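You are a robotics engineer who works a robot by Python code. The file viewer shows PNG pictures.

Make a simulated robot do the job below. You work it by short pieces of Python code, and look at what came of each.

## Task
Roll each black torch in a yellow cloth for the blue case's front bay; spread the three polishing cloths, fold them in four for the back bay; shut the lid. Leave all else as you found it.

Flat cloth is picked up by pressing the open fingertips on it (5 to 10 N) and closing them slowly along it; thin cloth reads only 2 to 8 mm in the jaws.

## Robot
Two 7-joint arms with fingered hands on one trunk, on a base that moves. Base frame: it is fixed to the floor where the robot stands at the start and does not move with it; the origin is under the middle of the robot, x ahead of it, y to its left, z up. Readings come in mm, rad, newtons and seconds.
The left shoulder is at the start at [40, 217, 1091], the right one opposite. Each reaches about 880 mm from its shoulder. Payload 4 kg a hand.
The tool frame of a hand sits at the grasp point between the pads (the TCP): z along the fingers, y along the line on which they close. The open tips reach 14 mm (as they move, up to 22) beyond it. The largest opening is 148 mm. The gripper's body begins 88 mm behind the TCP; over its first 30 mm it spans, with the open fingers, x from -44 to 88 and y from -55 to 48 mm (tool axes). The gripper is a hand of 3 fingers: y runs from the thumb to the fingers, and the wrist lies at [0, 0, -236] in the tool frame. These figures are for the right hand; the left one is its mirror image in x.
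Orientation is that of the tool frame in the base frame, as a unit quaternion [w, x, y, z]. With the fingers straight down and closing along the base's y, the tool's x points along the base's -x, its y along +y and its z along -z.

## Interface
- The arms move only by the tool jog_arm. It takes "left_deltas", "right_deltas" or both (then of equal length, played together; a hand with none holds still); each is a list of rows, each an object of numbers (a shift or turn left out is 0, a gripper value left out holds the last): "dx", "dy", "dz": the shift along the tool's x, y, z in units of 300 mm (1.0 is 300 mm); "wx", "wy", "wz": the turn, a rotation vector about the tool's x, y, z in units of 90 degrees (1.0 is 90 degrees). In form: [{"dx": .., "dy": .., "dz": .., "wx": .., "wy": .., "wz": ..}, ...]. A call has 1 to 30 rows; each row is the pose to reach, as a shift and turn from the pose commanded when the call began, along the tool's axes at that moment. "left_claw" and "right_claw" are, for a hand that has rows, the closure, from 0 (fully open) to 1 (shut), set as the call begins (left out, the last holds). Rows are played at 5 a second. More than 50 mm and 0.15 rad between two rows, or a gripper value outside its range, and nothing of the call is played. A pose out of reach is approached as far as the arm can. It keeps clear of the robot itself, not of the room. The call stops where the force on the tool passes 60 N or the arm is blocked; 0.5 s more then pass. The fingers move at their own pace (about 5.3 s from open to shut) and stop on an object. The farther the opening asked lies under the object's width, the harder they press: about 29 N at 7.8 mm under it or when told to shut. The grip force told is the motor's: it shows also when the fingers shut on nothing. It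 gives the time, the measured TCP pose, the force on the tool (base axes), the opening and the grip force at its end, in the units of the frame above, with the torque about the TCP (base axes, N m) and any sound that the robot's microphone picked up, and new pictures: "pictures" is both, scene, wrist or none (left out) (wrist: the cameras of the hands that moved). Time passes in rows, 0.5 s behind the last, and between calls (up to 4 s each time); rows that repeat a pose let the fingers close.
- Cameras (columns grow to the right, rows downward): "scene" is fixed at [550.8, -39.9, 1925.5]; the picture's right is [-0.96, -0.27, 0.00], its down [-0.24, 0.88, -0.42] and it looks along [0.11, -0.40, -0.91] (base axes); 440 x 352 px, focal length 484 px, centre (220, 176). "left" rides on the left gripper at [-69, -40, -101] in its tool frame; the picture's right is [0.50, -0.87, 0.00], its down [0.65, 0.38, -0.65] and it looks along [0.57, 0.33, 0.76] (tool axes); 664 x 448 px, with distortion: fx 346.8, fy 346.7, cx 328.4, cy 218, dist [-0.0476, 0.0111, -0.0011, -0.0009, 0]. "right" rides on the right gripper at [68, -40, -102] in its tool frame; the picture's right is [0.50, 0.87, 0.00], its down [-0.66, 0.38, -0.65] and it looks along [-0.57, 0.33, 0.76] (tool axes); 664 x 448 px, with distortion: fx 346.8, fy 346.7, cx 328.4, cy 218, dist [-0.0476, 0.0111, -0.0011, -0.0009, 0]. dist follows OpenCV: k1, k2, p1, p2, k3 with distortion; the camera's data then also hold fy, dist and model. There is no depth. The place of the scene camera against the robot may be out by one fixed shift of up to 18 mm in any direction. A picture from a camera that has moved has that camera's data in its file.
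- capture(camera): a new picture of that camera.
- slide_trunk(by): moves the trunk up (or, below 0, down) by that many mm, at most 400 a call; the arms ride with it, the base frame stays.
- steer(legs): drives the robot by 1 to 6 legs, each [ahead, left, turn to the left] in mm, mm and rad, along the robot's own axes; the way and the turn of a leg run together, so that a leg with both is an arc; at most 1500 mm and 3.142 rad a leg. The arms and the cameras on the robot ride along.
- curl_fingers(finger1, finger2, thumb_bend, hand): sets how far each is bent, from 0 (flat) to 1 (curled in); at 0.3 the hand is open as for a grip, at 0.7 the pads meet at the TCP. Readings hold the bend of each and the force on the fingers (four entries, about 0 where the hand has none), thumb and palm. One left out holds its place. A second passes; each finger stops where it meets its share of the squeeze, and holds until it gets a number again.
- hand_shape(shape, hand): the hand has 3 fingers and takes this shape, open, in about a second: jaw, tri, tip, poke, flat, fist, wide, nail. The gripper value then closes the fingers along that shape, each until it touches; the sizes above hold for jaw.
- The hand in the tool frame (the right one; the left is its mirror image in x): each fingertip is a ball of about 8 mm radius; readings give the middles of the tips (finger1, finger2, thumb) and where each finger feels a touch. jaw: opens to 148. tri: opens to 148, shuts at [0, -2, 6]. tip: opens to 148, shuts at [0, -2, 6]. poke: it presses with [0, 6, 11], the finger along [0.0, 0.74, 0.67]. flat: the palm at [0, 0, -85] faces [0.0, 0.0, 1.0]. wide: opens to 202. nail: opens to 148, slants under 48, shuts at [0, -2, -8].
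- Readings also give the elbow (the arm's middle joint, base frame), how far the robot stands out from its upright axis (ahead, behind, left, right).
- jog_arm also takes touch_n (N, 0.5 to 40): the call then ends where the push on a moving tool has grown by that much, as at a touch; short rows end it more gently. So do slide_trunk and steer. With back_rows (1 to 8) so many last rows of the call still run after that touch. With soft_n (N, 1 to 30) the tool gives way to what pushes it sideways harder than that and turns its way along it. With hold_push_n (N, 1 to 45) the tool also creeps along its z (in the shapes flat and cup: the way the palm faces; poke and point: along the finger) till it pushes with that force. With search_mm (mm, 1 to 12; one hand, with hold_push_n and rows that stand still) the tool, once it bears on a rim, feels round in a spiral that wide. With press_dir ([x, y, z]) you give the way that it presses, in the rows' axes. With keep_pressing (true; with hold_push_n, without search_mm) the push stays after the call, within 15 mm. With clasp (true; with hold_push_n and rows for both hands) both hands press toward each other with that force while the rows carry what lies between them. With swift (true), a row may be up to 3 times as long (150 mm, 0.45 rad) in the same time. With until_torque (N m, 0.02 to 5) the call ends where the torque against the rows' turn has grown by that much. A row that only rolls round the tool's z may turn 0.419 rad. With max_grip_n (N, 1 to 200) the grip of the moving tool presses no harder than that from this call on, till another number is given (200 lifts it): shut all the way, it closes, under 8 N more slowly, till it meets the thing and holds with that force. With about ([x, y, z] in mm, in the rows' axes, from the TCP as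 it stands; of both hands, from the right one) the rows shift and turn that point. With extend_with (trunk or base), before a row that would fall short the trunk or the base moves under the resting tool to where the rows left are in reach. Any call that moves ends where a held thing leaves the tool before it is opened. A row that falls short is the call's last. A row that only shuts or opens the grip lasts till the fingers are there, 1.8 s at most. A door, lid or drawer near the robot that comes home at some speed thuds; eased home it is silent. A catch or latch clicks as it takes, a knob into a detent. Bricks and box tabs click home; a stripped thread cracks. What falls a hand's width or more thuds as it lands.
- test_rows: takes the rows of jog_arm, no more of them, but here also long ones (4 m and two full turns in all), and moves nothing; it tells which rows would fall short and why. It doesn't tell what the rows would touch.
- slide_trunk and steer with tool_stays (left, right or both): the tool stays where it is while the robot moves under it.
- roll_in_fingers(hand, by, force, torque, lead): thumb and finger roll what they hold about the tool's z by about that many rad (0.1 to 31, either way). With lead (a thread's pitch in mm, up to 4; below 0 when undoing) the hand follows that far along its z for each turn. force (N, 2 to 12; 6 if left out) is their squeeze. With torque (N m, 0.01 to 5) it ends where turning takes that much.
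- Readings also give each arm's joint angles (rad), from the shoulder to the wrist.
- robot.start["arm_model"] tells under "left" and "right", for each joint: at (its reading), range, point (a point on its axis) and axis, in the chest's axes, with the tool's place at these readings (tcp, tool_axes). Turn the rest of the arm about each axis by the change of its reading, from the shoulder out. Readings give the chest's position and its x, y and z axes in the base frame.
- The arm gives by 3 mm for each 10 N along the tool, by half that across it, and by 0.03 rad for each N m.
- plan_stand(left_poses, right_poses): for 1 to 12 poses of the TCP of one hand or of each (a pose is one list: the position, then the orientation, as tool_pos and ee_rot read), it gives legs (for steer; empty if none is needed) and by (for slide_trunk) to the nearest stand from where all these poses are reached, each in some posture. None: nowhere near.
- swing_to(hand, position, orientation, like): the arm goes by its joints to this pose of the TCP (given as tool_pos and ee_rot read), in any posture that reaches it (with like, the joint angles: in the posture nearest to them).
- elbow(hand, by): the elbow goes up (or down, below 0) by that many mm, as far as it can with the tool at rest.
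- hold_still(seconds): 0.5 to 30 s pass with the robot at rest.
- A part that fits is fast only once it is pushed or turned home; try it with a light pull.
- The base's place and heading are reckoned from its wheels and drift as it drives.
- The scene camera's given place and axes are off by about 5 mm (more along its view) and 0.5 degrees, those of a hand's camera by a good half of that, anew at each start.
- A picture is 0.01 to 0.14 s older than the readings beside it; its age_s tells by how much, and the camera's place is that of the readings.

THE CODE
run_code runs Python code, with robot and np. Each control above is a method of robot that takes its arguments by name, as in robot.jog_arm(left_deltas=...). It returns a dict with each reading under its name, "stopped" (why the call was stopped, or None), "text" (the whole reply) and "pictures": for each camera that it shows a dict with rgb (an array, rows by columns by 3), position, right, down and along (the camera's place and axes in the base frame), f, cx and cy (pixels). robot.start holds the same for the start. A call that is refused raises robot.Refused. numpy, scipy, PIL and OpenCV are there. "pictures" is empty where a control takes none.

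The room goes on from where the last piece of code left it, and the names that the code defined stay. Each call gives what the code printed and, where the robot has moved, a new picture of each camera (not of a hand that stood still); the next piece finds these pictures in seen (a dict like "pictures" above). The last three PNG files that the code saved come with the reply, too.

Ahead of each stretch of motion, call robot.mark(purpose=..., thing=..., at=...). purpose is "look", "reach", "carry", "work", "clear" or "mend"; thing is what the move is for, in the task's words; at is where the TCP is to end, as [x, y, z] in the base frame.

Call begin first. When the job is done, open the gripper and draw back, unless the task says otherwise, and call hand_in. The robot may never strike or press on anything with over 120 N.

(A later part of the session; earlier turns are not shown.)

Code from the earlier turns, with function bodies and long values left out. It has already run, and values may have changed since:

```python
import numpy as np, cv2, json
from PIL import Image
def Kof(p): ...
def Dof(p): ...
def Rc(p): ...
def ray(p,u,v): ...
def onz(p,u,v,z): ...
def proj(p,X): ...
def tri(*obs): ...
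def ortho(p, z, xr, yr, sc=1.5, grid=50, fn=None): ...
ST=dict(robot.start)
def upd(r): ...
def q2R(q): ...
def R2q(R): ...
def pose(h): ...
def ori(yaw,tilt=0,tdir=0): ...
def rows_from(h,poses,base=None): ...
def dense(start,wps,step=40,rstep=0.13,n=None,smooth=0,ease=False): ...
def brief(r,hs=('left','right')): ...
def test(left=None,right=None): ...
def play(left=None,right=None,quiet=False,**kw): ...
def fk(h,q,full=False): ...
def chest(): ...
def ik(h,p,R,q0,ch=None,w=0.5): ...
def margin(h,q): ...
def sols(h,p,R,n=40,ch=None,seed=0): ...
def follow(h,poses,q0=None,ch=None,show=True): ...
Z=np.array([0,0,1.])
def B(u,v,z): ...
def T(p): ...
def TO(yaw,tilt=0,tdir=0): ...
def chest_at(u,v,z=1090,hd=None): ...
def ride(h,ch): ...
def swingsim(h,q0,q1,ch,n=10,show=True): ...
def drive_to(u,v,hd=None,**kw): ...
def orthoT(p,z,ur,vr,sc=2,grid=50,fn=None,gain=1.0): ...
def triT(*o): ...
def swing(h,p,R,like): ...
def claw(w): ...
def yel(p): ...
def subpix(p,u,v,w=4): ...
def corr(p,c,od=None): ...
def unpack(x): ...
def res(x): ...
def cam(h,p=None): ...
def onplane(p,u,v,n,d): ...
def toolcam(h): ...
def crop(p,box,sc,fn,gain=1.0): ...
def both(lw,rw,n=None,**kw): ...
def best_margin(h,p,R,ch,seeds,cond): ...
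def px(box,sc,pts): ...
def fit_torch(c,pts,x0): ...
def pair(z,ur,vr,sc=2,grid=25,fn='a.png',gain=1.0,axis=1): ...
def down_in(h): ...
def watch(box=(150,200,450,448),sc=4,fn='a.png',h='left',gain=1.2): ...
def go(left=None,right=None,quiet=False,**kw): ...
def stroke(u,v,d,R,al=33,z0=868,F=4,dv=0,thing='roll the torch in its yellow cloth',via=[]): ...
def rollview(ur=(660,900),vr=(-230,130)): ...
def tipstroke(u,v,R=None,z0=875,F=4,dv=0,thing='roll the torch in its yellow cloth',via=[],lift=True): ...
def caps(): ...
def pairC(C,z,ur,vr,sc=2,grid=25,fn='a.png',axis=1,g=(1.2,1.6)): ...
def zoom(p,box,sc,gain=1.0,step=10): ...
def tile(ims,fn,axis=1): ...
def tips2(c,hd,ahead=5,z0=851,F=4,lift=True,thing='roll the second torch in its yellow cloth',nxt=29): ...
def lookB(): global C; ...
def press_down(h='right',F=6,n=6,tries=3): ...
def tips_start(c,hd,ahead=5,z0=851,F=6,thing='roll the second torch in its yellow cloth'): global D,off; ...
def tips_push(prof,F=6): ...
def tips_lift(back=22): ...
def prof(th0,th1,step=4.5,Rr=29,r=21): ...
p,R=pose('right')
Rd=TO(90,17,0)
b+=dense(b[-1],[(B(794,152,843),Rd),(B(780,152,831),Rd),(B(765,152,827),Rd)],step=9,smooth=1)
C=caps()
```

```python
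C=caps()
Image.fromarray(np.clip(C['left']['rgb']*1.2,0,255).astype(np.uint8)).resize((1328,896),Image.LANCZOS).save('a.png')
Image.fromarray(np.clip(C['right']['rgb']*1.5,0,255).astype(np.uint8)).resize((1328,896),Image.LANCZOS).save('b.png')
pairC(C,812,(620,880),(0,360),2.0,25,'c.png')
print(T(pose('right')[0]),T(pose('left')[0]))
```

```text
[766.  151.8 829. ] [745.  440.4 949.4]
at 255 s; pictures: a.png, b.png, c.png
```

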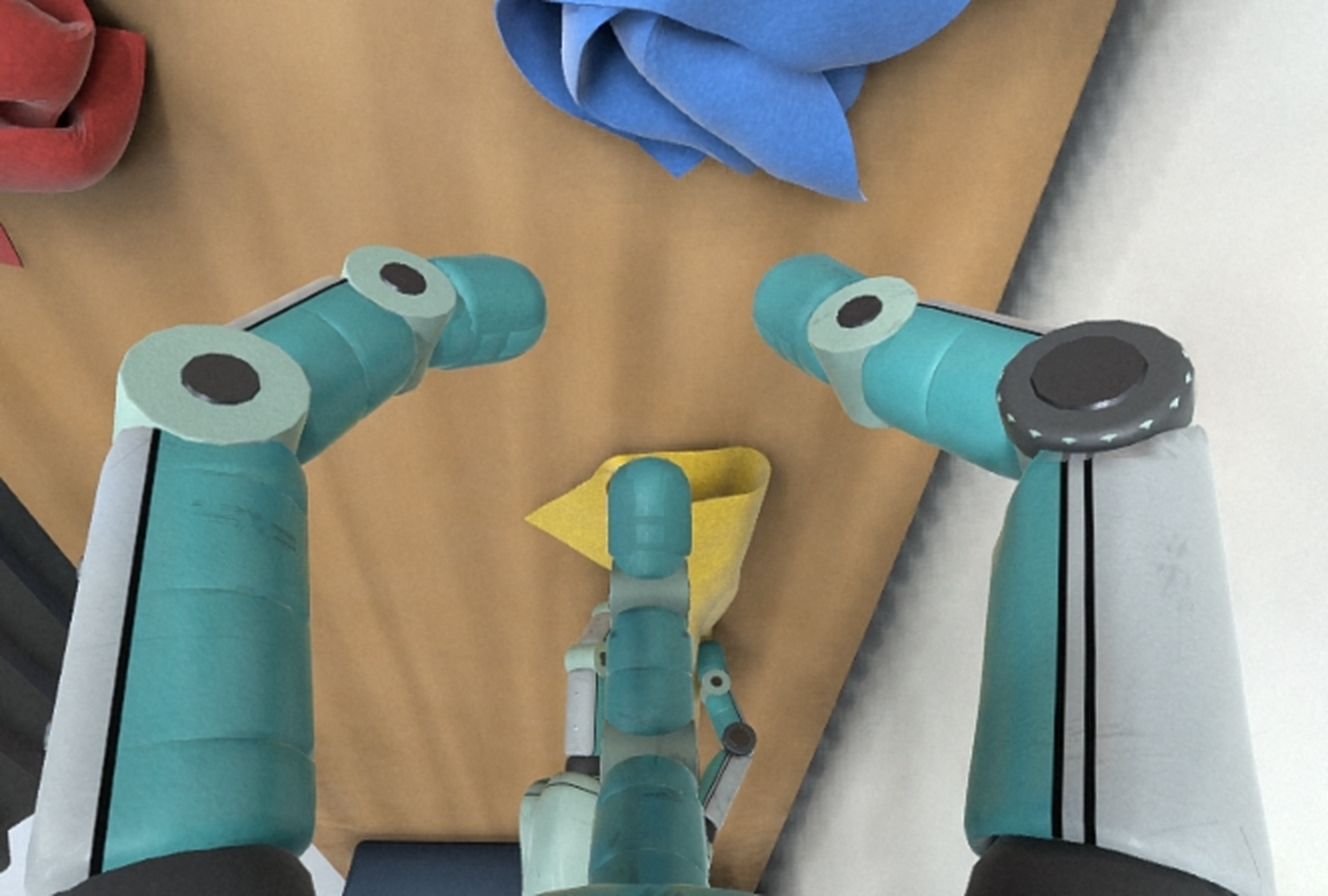

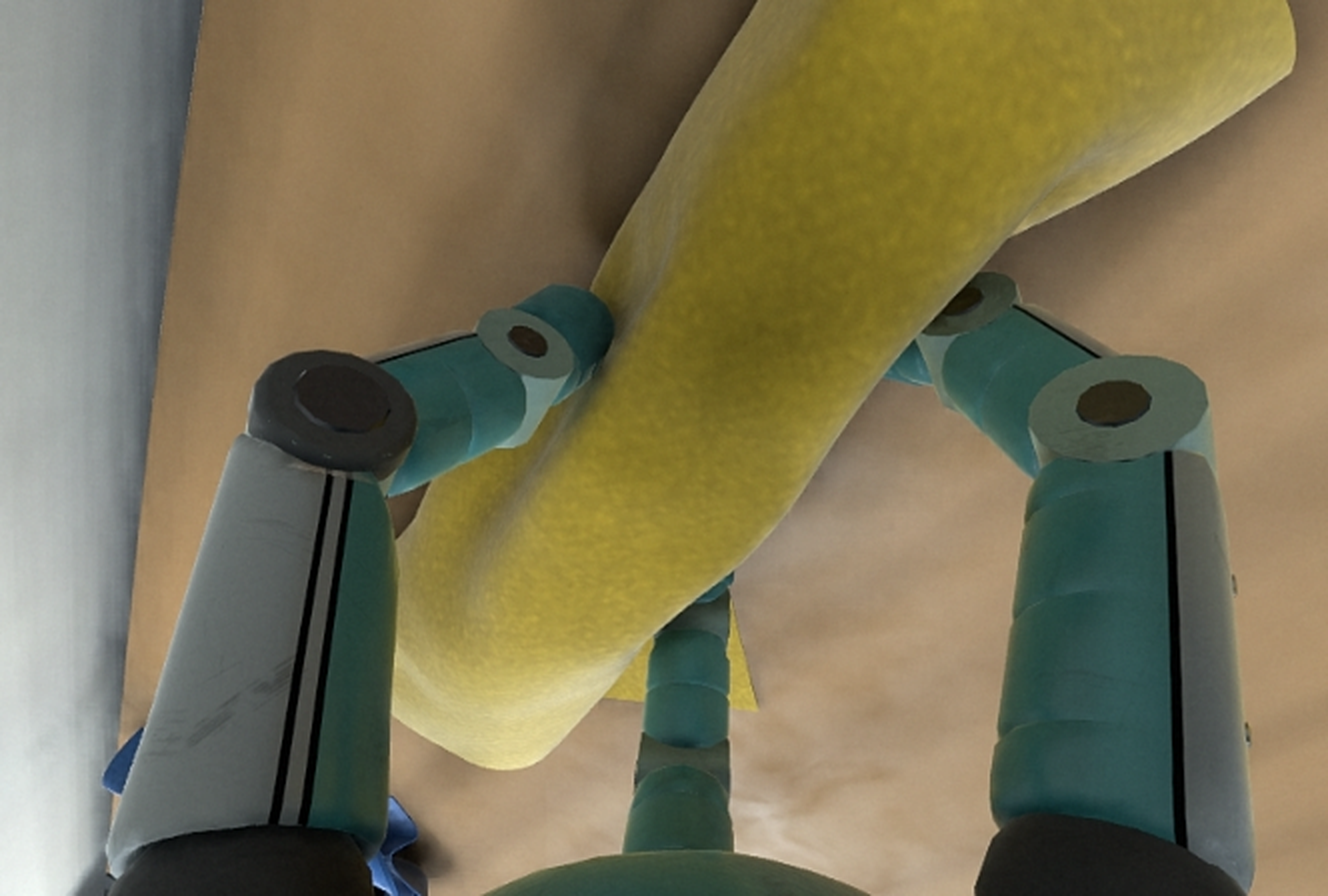

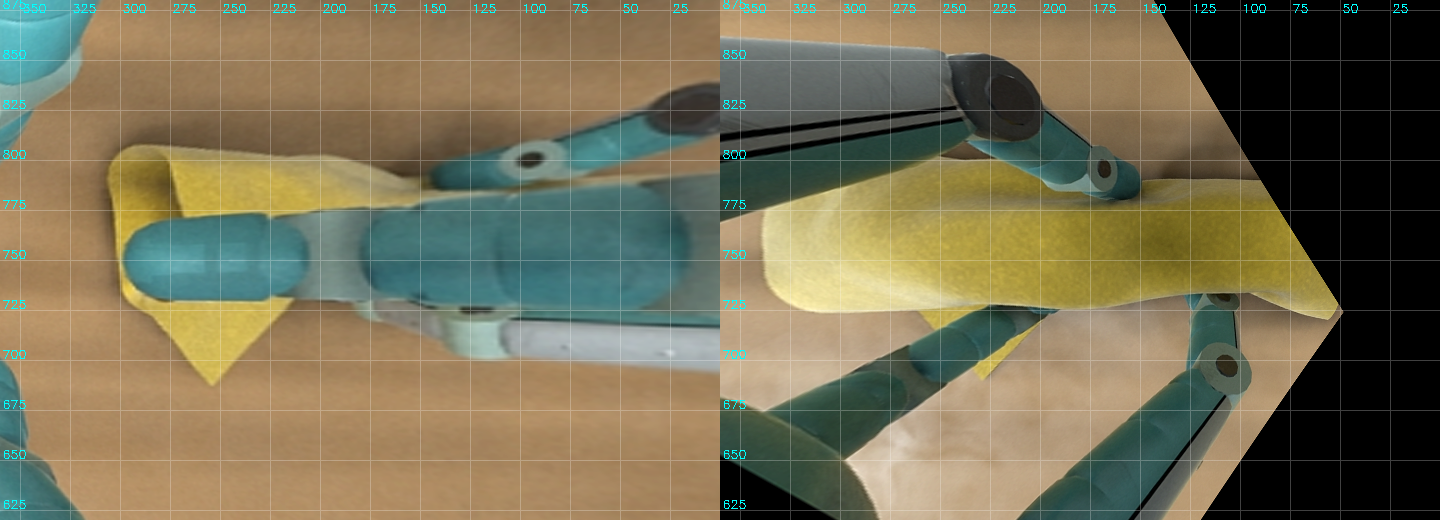

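```python
p,R=pose('right')
e=B(735,120,950)
robot.mark(purpose='clear',thing='second torch in its yellow cloth',at=e.tolist())
r=upd(robot.curl_fingers(hand='right',finger1=.47,finger2=.47,thumb_bend=.52));brief(r,['right'])
go(right=dense((p,R),[(p+Z*55,R),(e,TO(90,17,0))],step=22,smooth=1))
C=caps()
Image.fromarray(np.clip(C['right']['rgb']*1.5,0,255).astype(np.uint8)).resize((1328,896),Image.LANCZOS).save('b.png')
crop(C['left'],(230,190,430,420),5,'a.png',1.2)
pairC(C,812,(620,880),(0,360),2.0,25,'c.png')
```

```text
t 256.7 stopped None
right pos [749.8 216.2 826.9] z [0.29, 0.03, -0.96] y [-0.95, -0.08, -0.29] F [0.0, -0.7, -0.8] w 64.2 gf 0.1 ff [0.1, 0.0, 0.0, 0.0, 0.1, 0.1] q [1.634, 0.129, -1.806, 1.293, 1.836, -1.487, -1.494] elb [556.0, -39.0, 1108.0]
t 258.5 stopped None
right pos [722.  182.1 950.1] z [0.29, 0.03, -0.96] y [-0.95, -0.08, -0.29] F [-0.4, -0.6, -0.8] w 64.5 gf 0.1 ff [0.1, 0.1, 0.1, 0.0, 0.0, 0.1] q [1.866, 0.25, -1.751, 1.487, 2.079, -1.658, -1.405] elb [541.0, -84.0, 1191.0]
  > right joints allow a turn about the tool's z of: [4.887, -1.745]
at 258 s; pictures: scene, right, b.png, a.png, c.png
```

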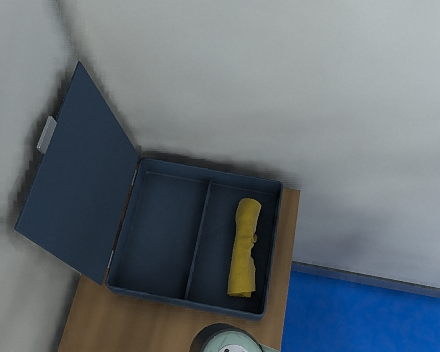

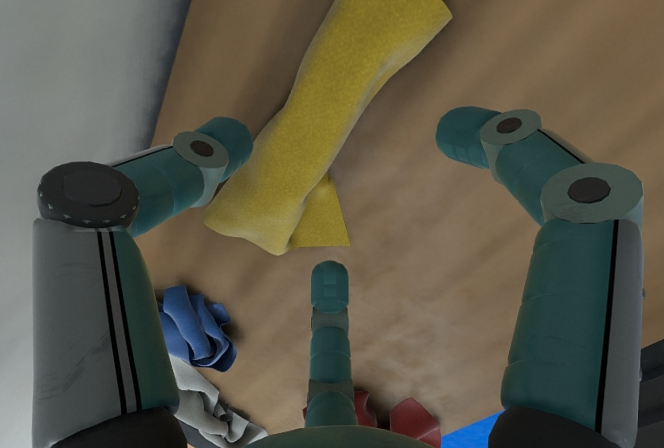

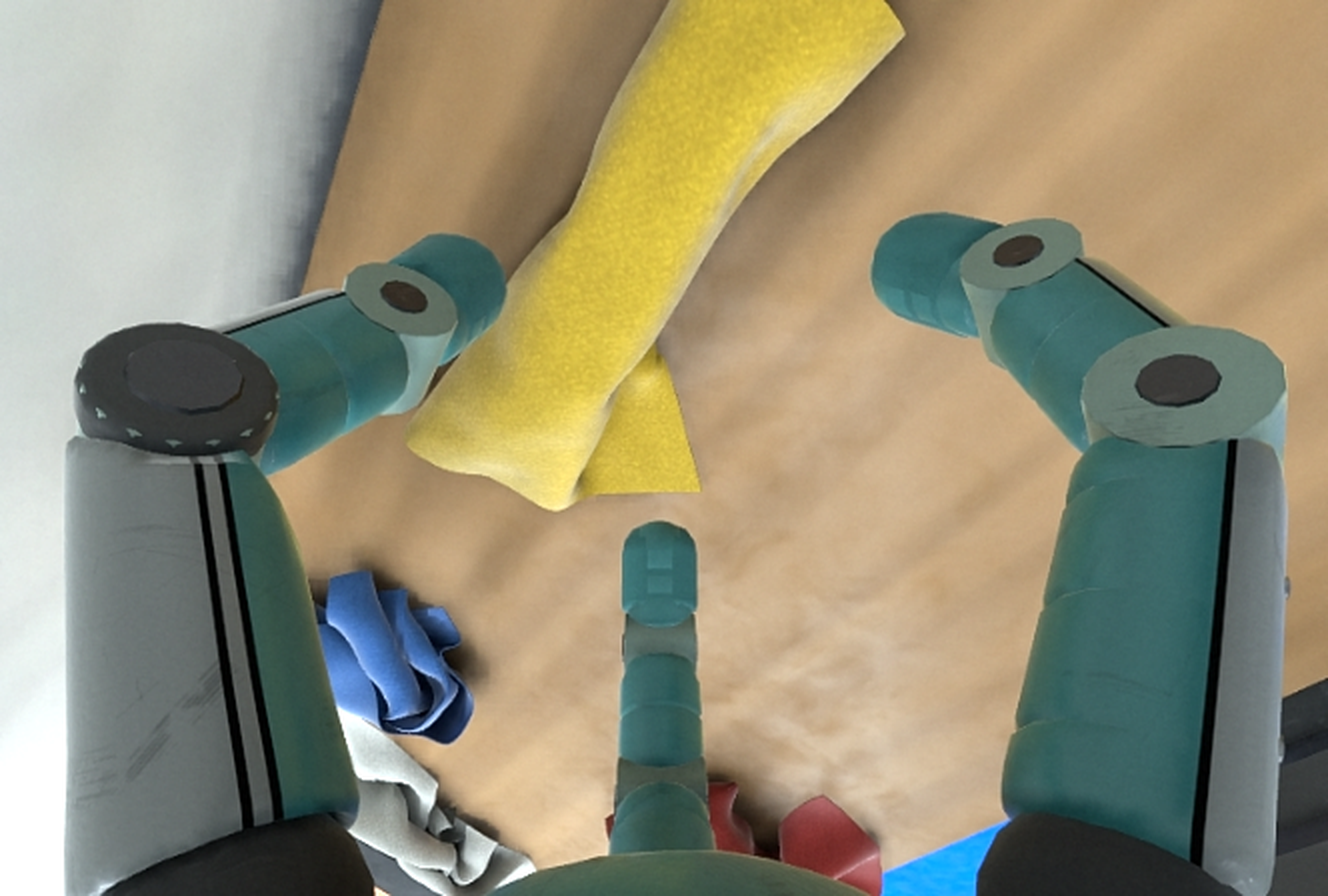

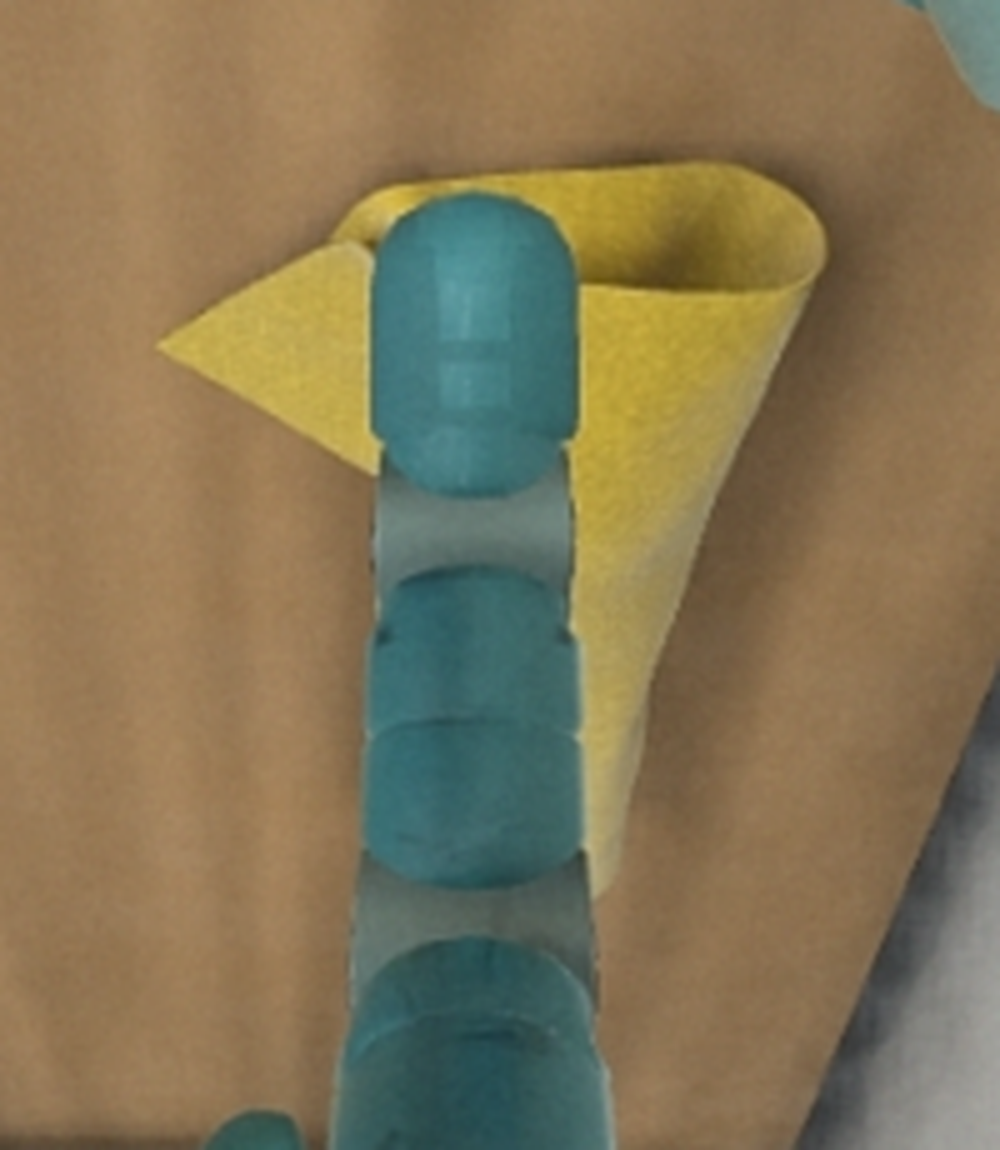

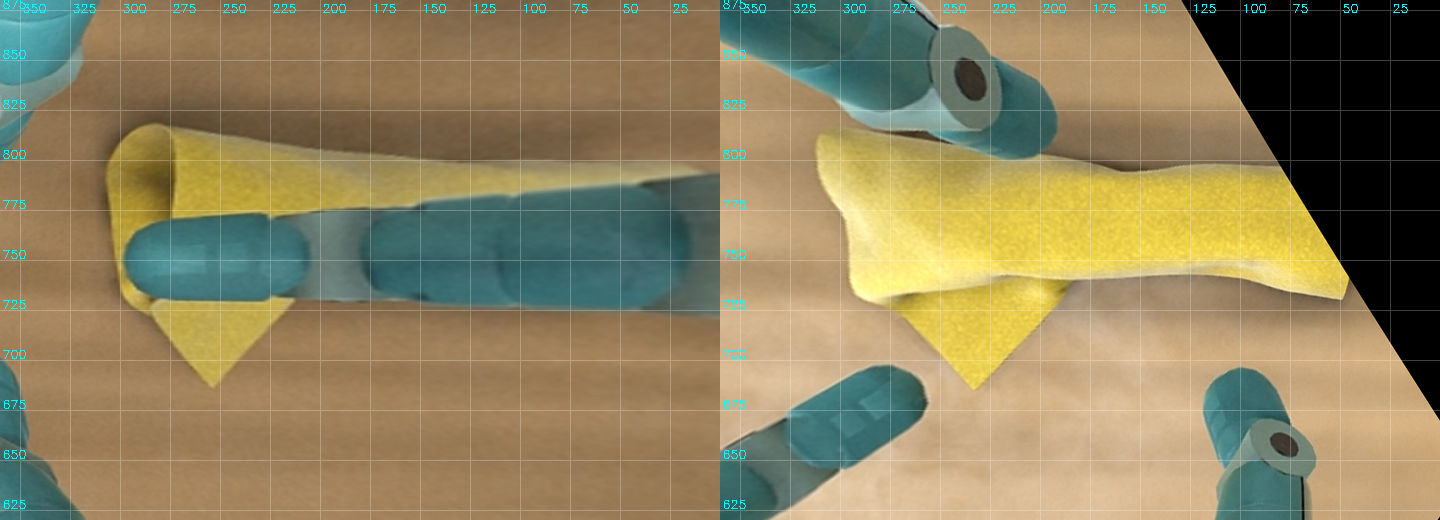

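```python
e=B(725,365,905)
robot.mark(purpose='look',thing='second torch in its yellow cloth',at=e.tolist())
go(left=dense(pose('left'),[(e,TO(92,22,-90))],step=25,rstep=.11))
C=caps()
Image.fromarray(np.clip(C['left']['rgb']*1.2,0,255).astype(np.uint8)).resize((1328,896),Image.LANCZOS).save('a.png')
print(proj(C['left'],[B(765,290,815),B(765,45,815)]))
```

```text
t 260.2 stopped None
left pos [691.3 425.5 904.5] z [0.03, -0.37, -0.93] y [-0.99, -0.12, 0.01] F [-0.9, -0.1, -0.1] w 44.7 gf 0.0 ff [0.0, 0.0, 0.0, 0.1, 0.0, 0.1] q [1.681, 0.733, -1.651, 1.349, -1.665, 1.63, 0.129] elb [423.0, 626.0, 1121.0]
  > left joints allow a turn about the tool's z of: [2.967, -2.967]
[[406.4 109.6]
 [455.6 236.4]]
at 260 s; pictures: scene, left, a.png
```

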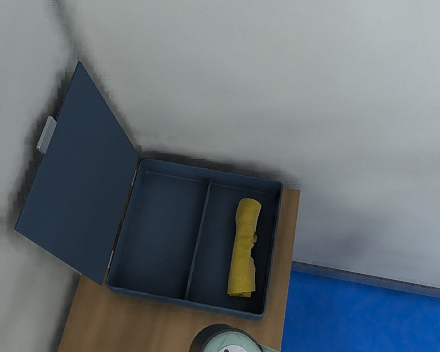

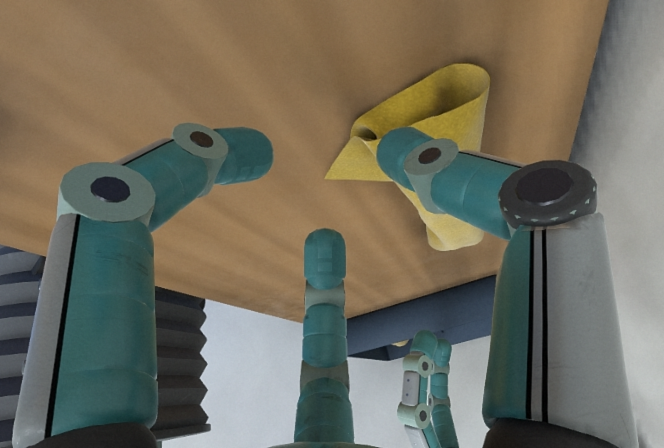

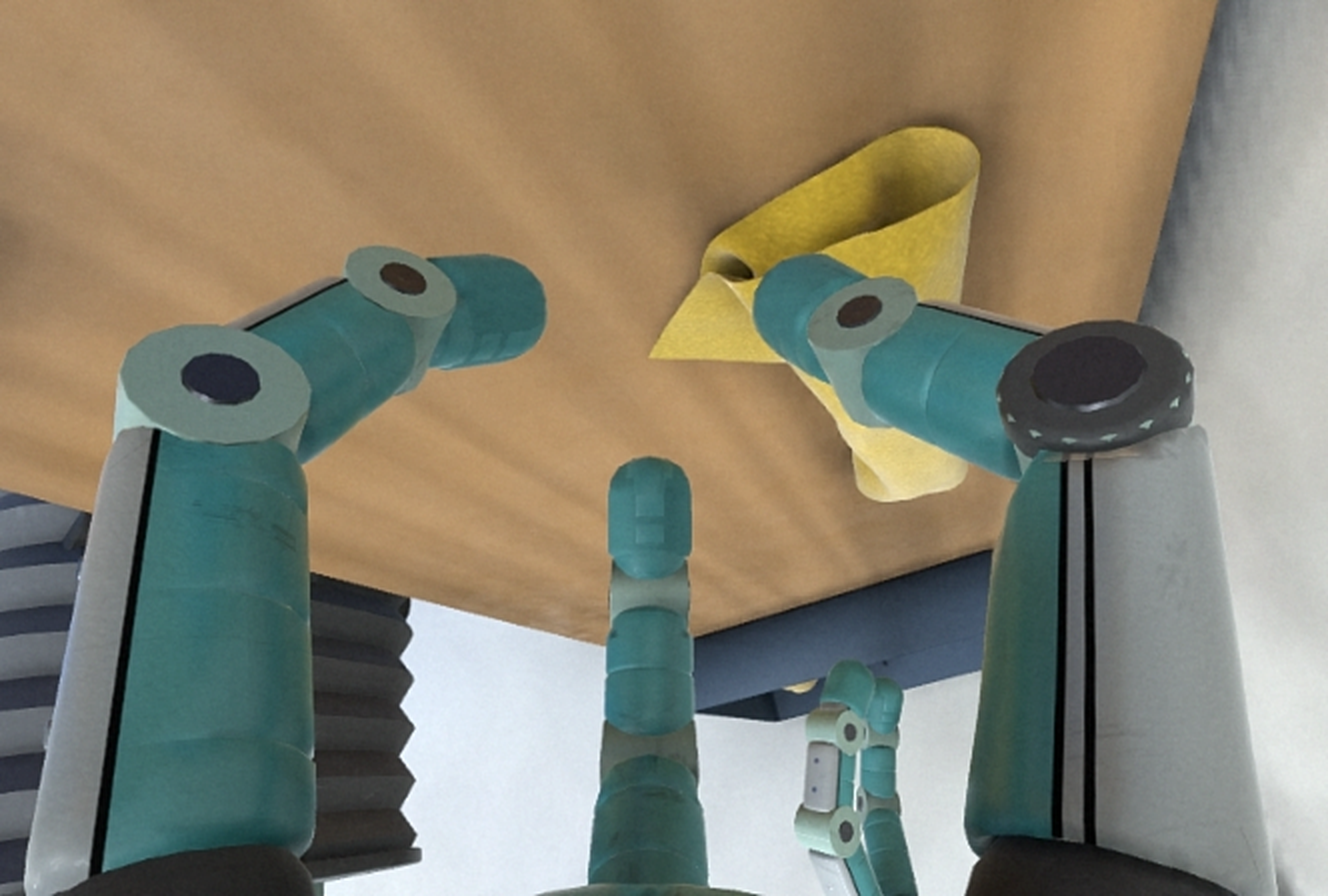

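```python
crop(C['left'],(315,55,505,200),7,'a.png',1.3)
crop(C['right'],(190,100,400,270),6,'b.png',1.6)
```

```text
at 260 s; pictures: a.png, b.png
```

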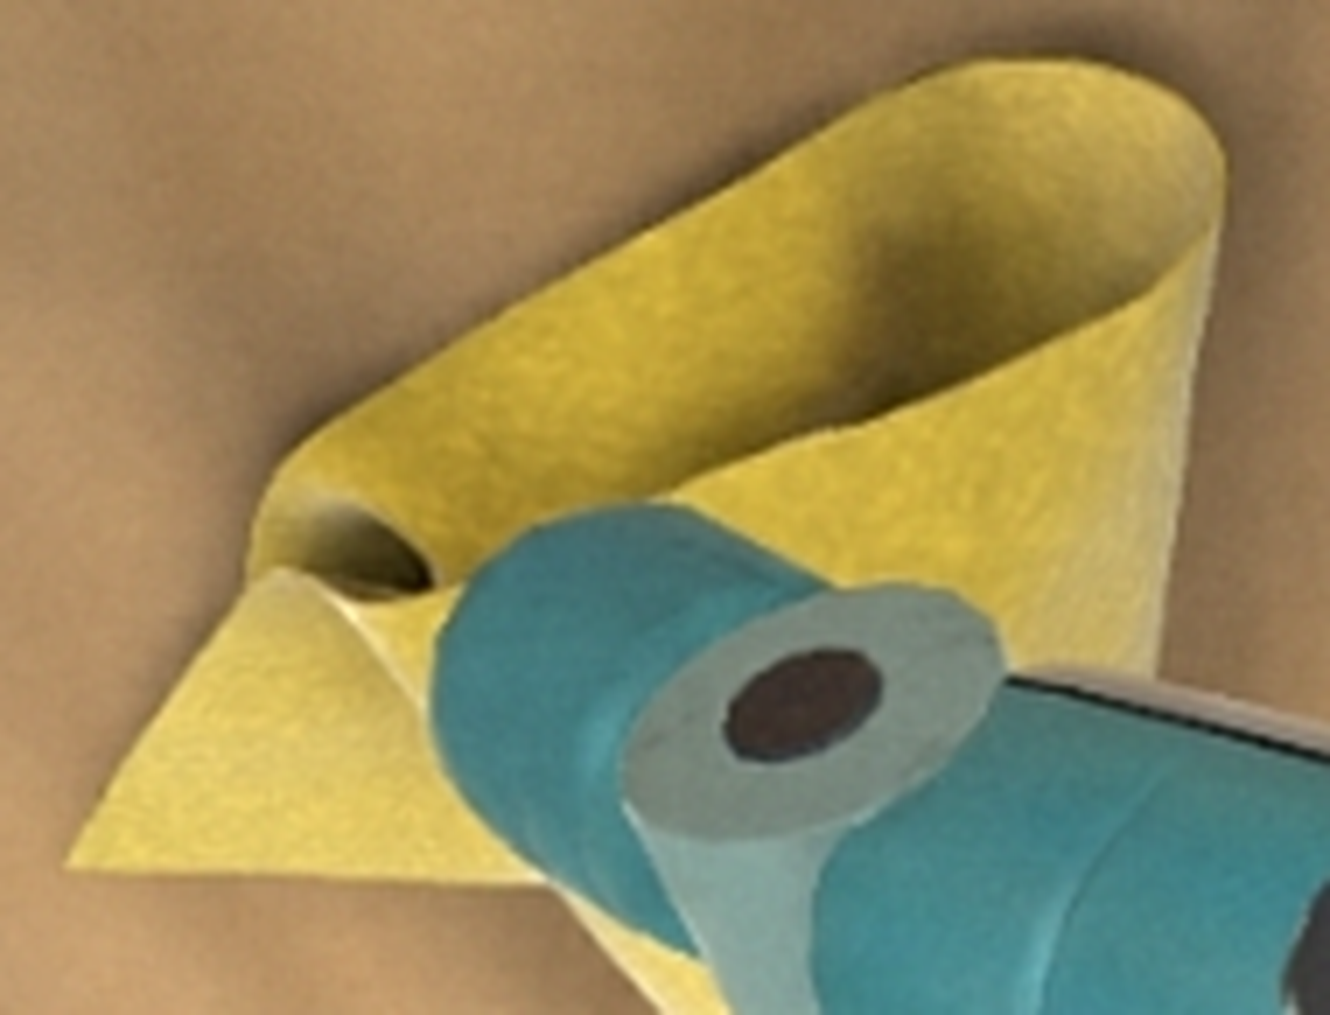

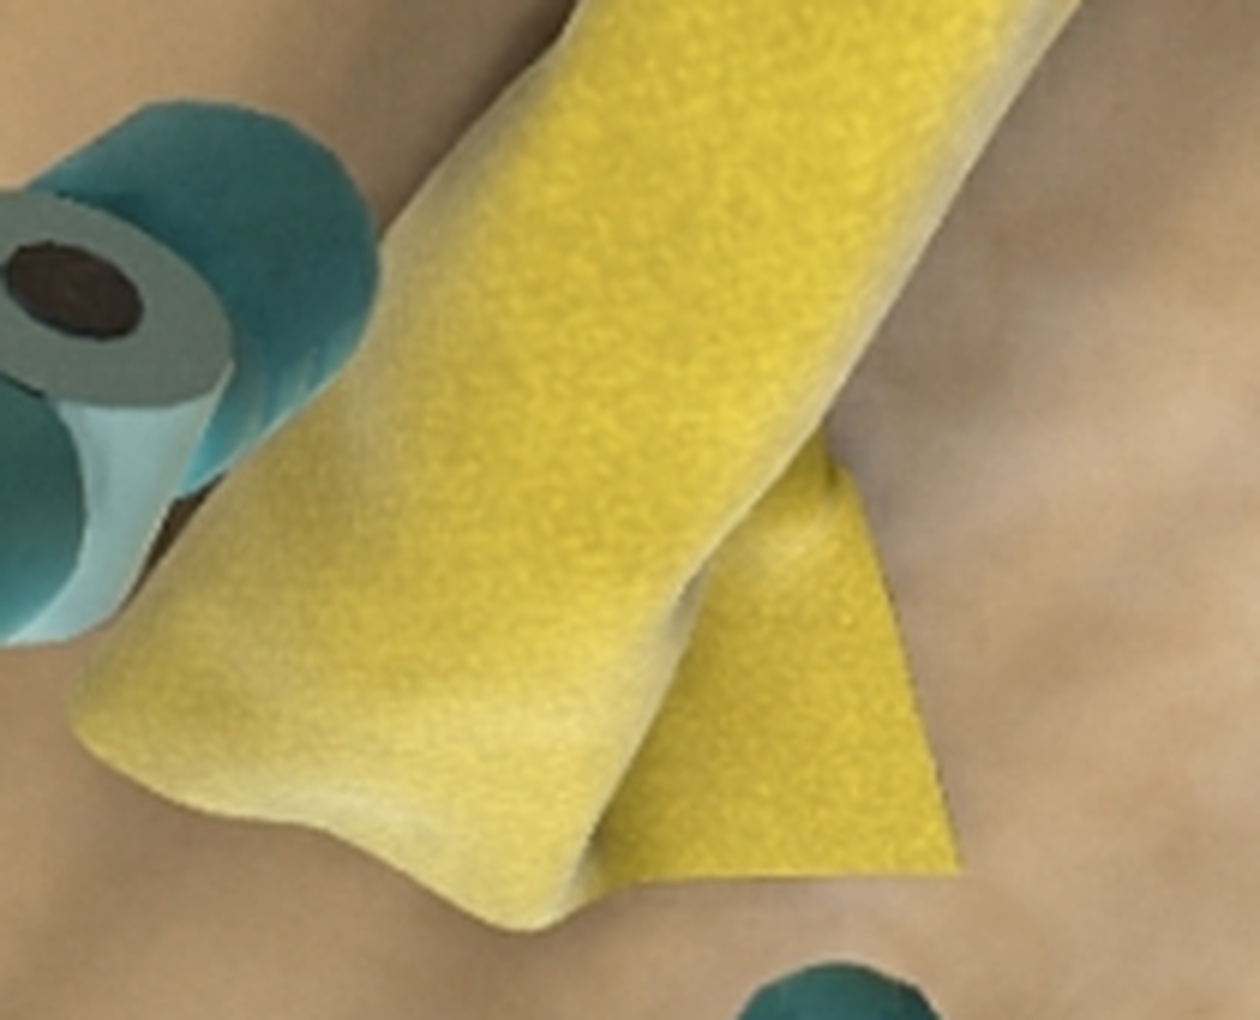

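```python
def railR(hd): return TO(90+hd,66,hd)
def railoff(hd): return -railR(hd).apply([0,29,6.])
def Dof_(hd): return B(np.cos(np.radians(hd)),np.sin(np.radians(hd)),0)
R=railR(0);o=railoff(0)
rows=dense(pose('right'),[(B(810,145,880)+o,R),(B(810,145,842)+o,R),(B(560,145,850)+o,R)],step=45,rstep=.14)
print(len(rows));test(right=rows)
follow('right',rows[::3]+[rows[-1]])
Image.fromarray(orthoT(C['right'],824,(660,860),(20,330),3,25,None,1.5)).save('a.png')
```

```text
13
every row is in reach
right fingertips at the last pose, as now bent (base frame): [[550.0, 150.0, 852.0], [544.0, 237.0, 853.0], [574.0, 195.0, 913.0]]
[735.0, 187.0, 943.0] [1.84, 0.26, -1.77, 1.55, 1.89, -1.59, -1.34] 0.0 0.0 [545.0, -84.0, 1183.0]
[772.0, 202.0, 924.0] [1.77, 0.24, -1.87, 1.72, 1.3, -1.52, -1.01] 0.0 0.0 [551.0, -79.0, 1154.0]
[801.0, 214.0, 881.0] [1.59, 0.19, -1.98, 1.68, 0.81, -1.6, -0.74] 0.0 0.0 [558.0, -59.0, 1088.0]
[681.0, 204.0, 875.0] [1.51, 0.2, -1.94, 2.09, 1.05, -2.21, -0.36] 0.0 0.0 [556.0, -64.0, 1059.0]
[552.0, 193.0, 879.0] [1.75, -0.17, -2.24, 2.43, 1.89, -2.82, 0.82] 0.0 0.0 [537.0, 65.0, 1138.0]
[552.0, 193.0, 879.0] [1.75, -0.17, -2.24, 2.43, 1.89, -2.82, 0.82] 0.0 0.0 [537.0, 65.0, 1138.0]
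at 260 s; pictures: scene, a.png
```

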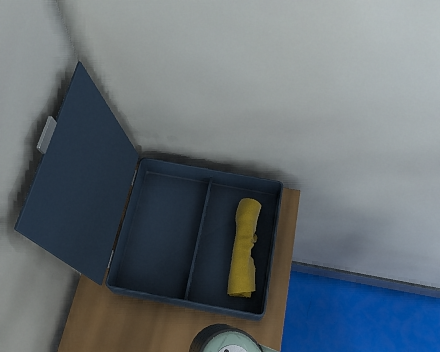

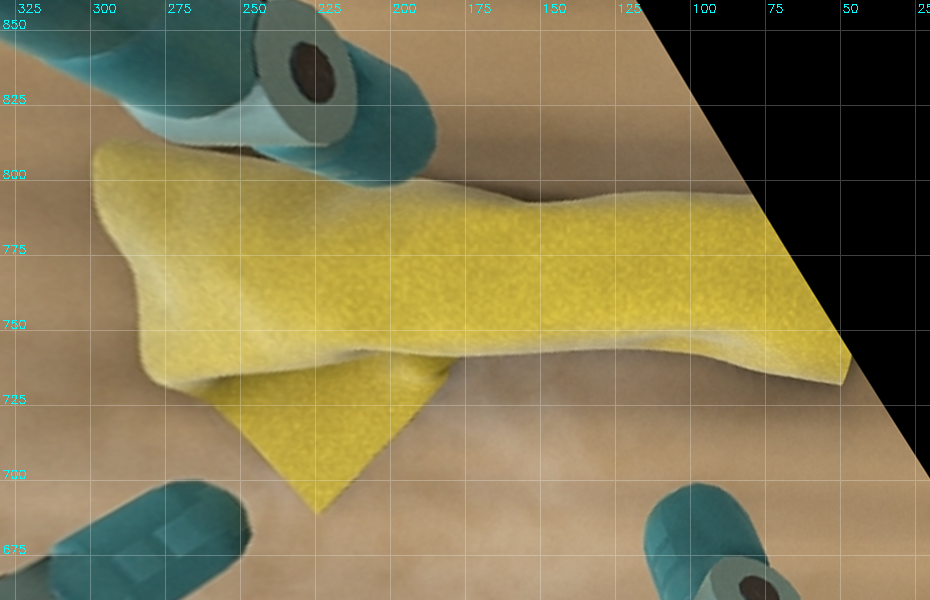

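```python
def rail(c,hd=0,dirn=1,L=80,F=5,z0=852,thing='second torch in its yellow cloth',purpose='work',w=100,lift=True,nxt=None):
    D=Dof_(hd);R=railR(hd);o=railoff(hd);dz=13*L/80
    tip=B(c[0],c[1],z0)+D*3 if dirn>0 else B(c[0],c[1],z0-dz+2)+D*(3+L/2)
    robot.mark(purpose=purpose,thing=thing,at=(tip+o+D*L*dirn).tolist())
    p0,R0_=pose('right');wps=[(tip+o,R)]
    if np.linalg.norm((p0-tip-o)[:2])>8: wps=[(tip+o+Z*16,R)]+wps
    go(right=dense((p0,R0_),wps,step=22,smooth=1),right_claw=claw(w),quiet=True)
    press_down(F=F)
    print('touch tip',T(pose('right')[0]-o),ST['right_ft_force'],ST['right_finger forces'],ST['right_gripper_width'])
    p,R=pose('right');n=int(L/6)
    r=go(right=[(p+(D*L-Z*dz)*dirn*k/n,R) for k in range(1,n+1)],hold_push_n=F,press_dir=down_in('right'),quiet=True)
    print('end tip',T(pose('right')[0]-o),ST['right_ft_force'],r['stopped'])
    if lift:
        p,R=pose('right');e=p.copy();e[2]=880+o[2]
        go(right=dense((p,R),[(e,R)],step=16),quiet=True)
rail((770,145),0,-1,purpose='mend')
C=caps();tile([zoom(C['left'],(200,20,520,290),2.6,1.3,20),zoom(C['right'],(150,0,560,300),2.2,1.6,20)],'a.png')
```

```text
touch tip [813.7 144.3 841.9] [1.6, -0.6, 5.9] [0.0, 2.2, 0.0, 0.1, 0.0, 0.0] 99.6
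end tip [733.2 144.6 843.1] [1.4, 0.1, 2.1] None
at 268 s; pictures: scene, right, a.png
```

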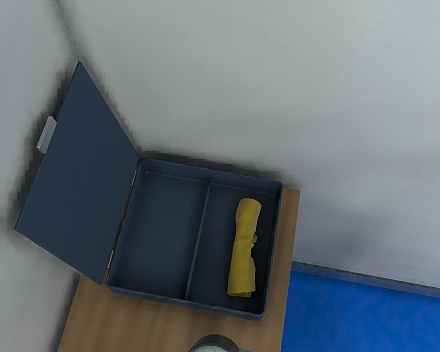

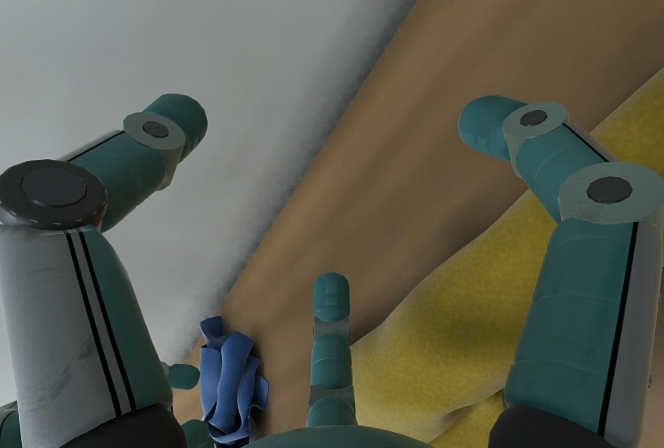

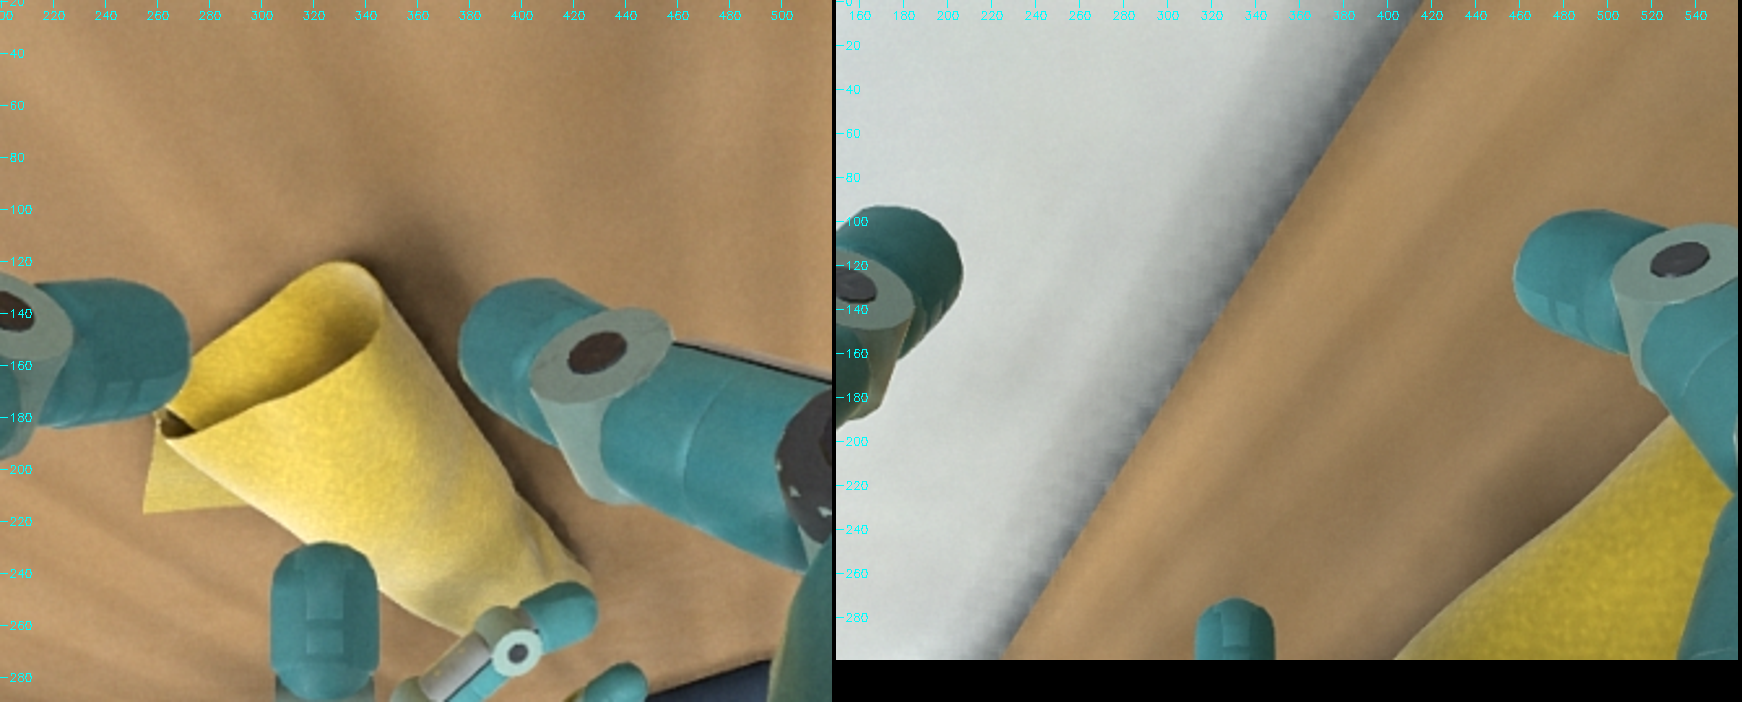

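```python
pairC(C,818,(600,850),(0,340),2.4,25,'a.png')
crop(C['left'],(235,105,445,280),6,'b.png',1.3)
crop(C['right'],(330,40,664,448),3,'c.png',1.8)
```

```text
at 268 s; pictures: a.png, b.png, c.png
```

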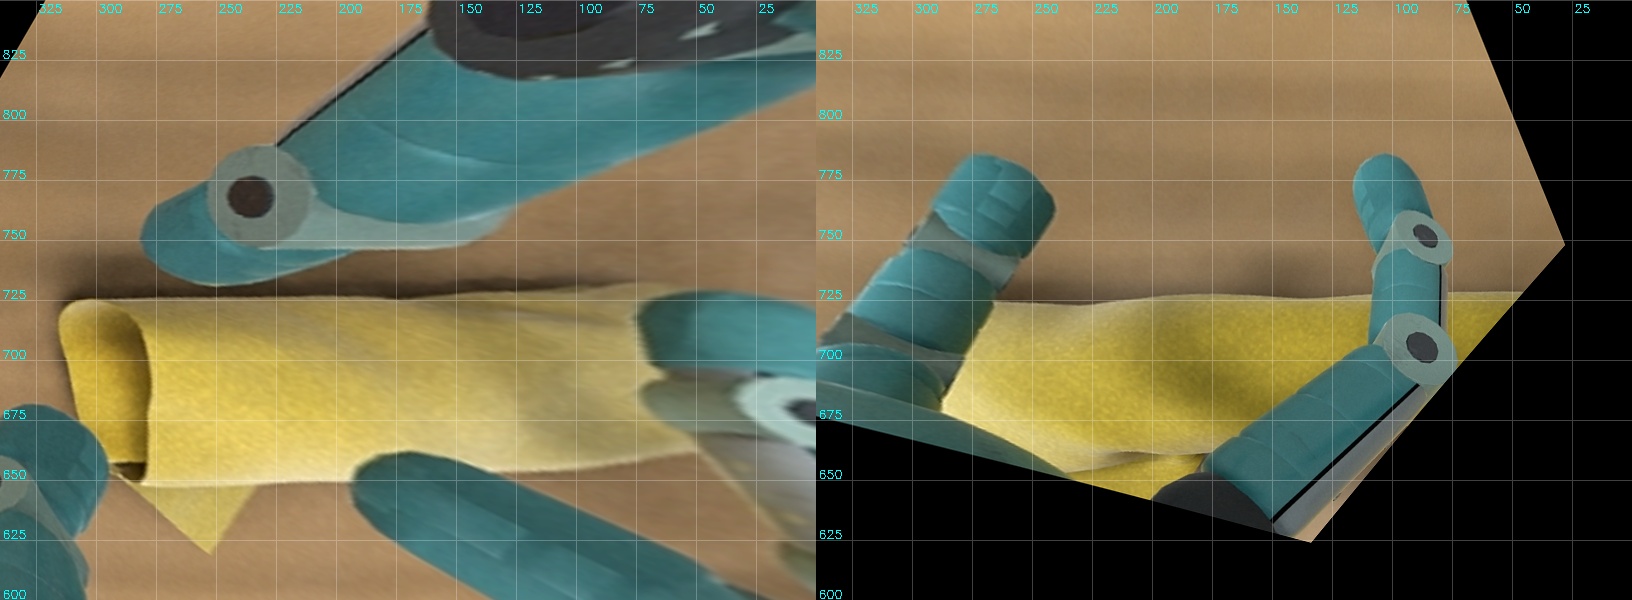

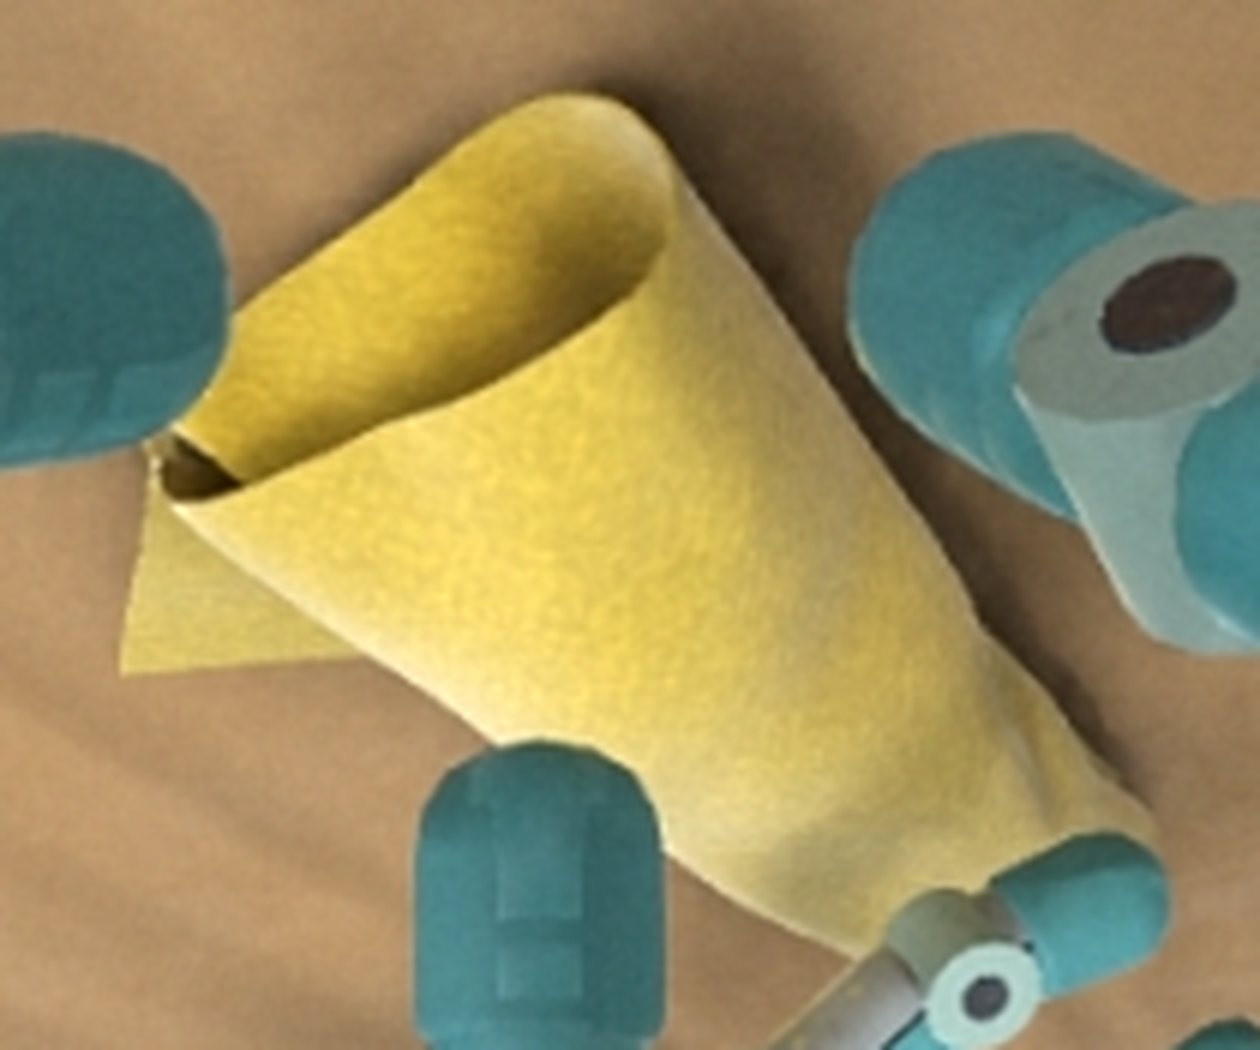

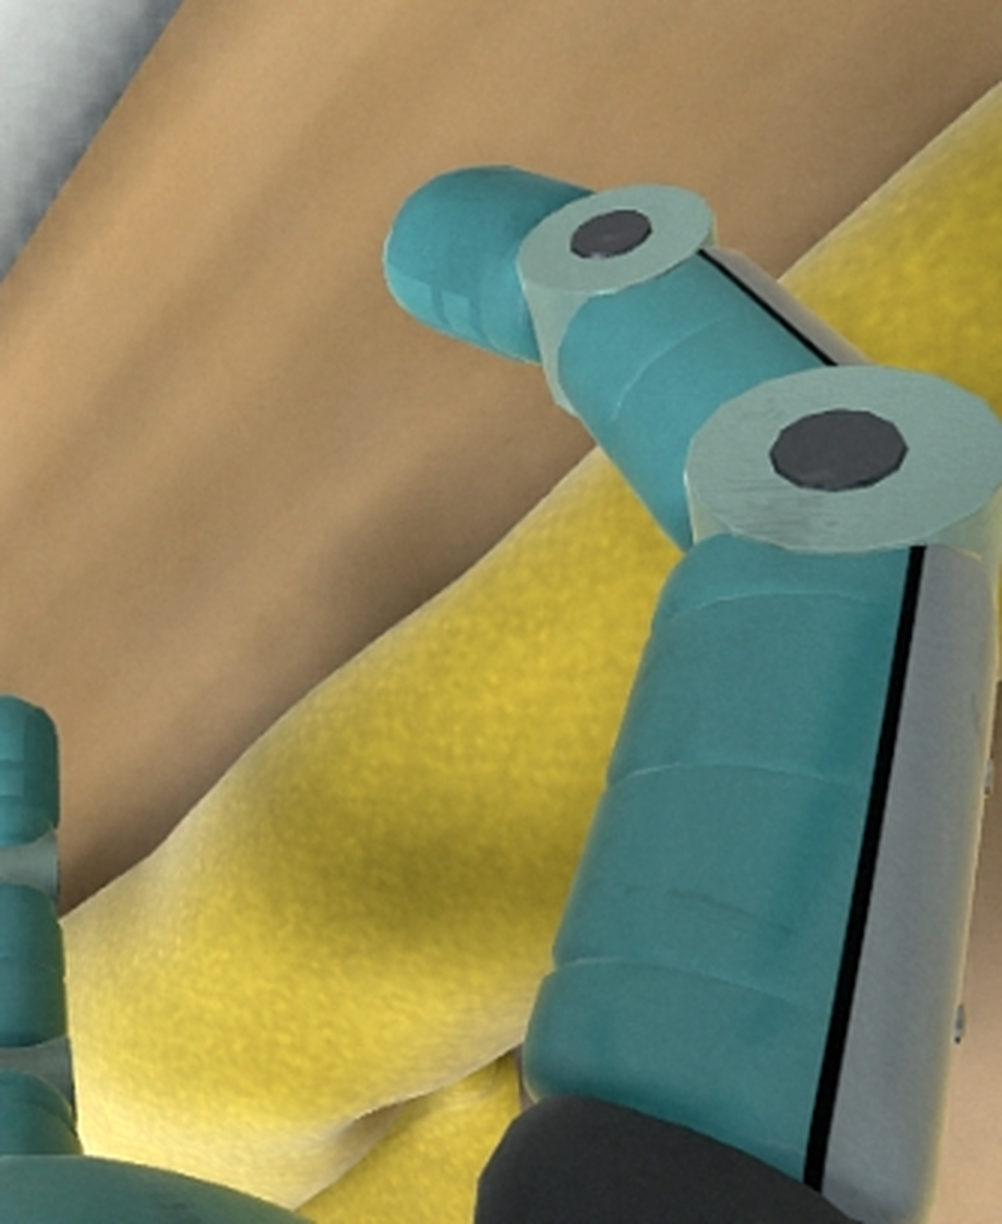

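```python
e=B(615,95,890)
robot.mark(purpose='mend',thing='hem of the second yellow cloth',at=e.tolist())
go(right=dense(pose('right'),[(e,TO(90,42,0))],step=25,rstep=.11),right_claw=claw(60))
C=caps()
Image.fromarray(np.clip(C['right']['rgb']*1.6,0,255).astype(np.uint8)).resize((1328,896),Image.LANCZOS).save('b.png')
pairC(C,812,(580,800),(0,340),2.4,25,'a.png')
```

```text
t 270.0 stopped None
right pos [604.7 146.4 889.7] z [0.67, 0.06, -0.74] y [-0.74, -0.06, -0.67] F [0.1, -1.1, -1.4] w 60.3 gf 0.1 ff [0.0, 0.0, 0.1, 0.0, 0.1, 0.0] q [1.703, 0.349, -1.817, 2.354, 1.546, -2.058, -0.405] elb [548.0, -119.0, 1132.0]
  > right joints allow a turn about the tool's z of: [3.316, -2.618]
at 270 s; pictures: scene, right, b.png, a.png
```

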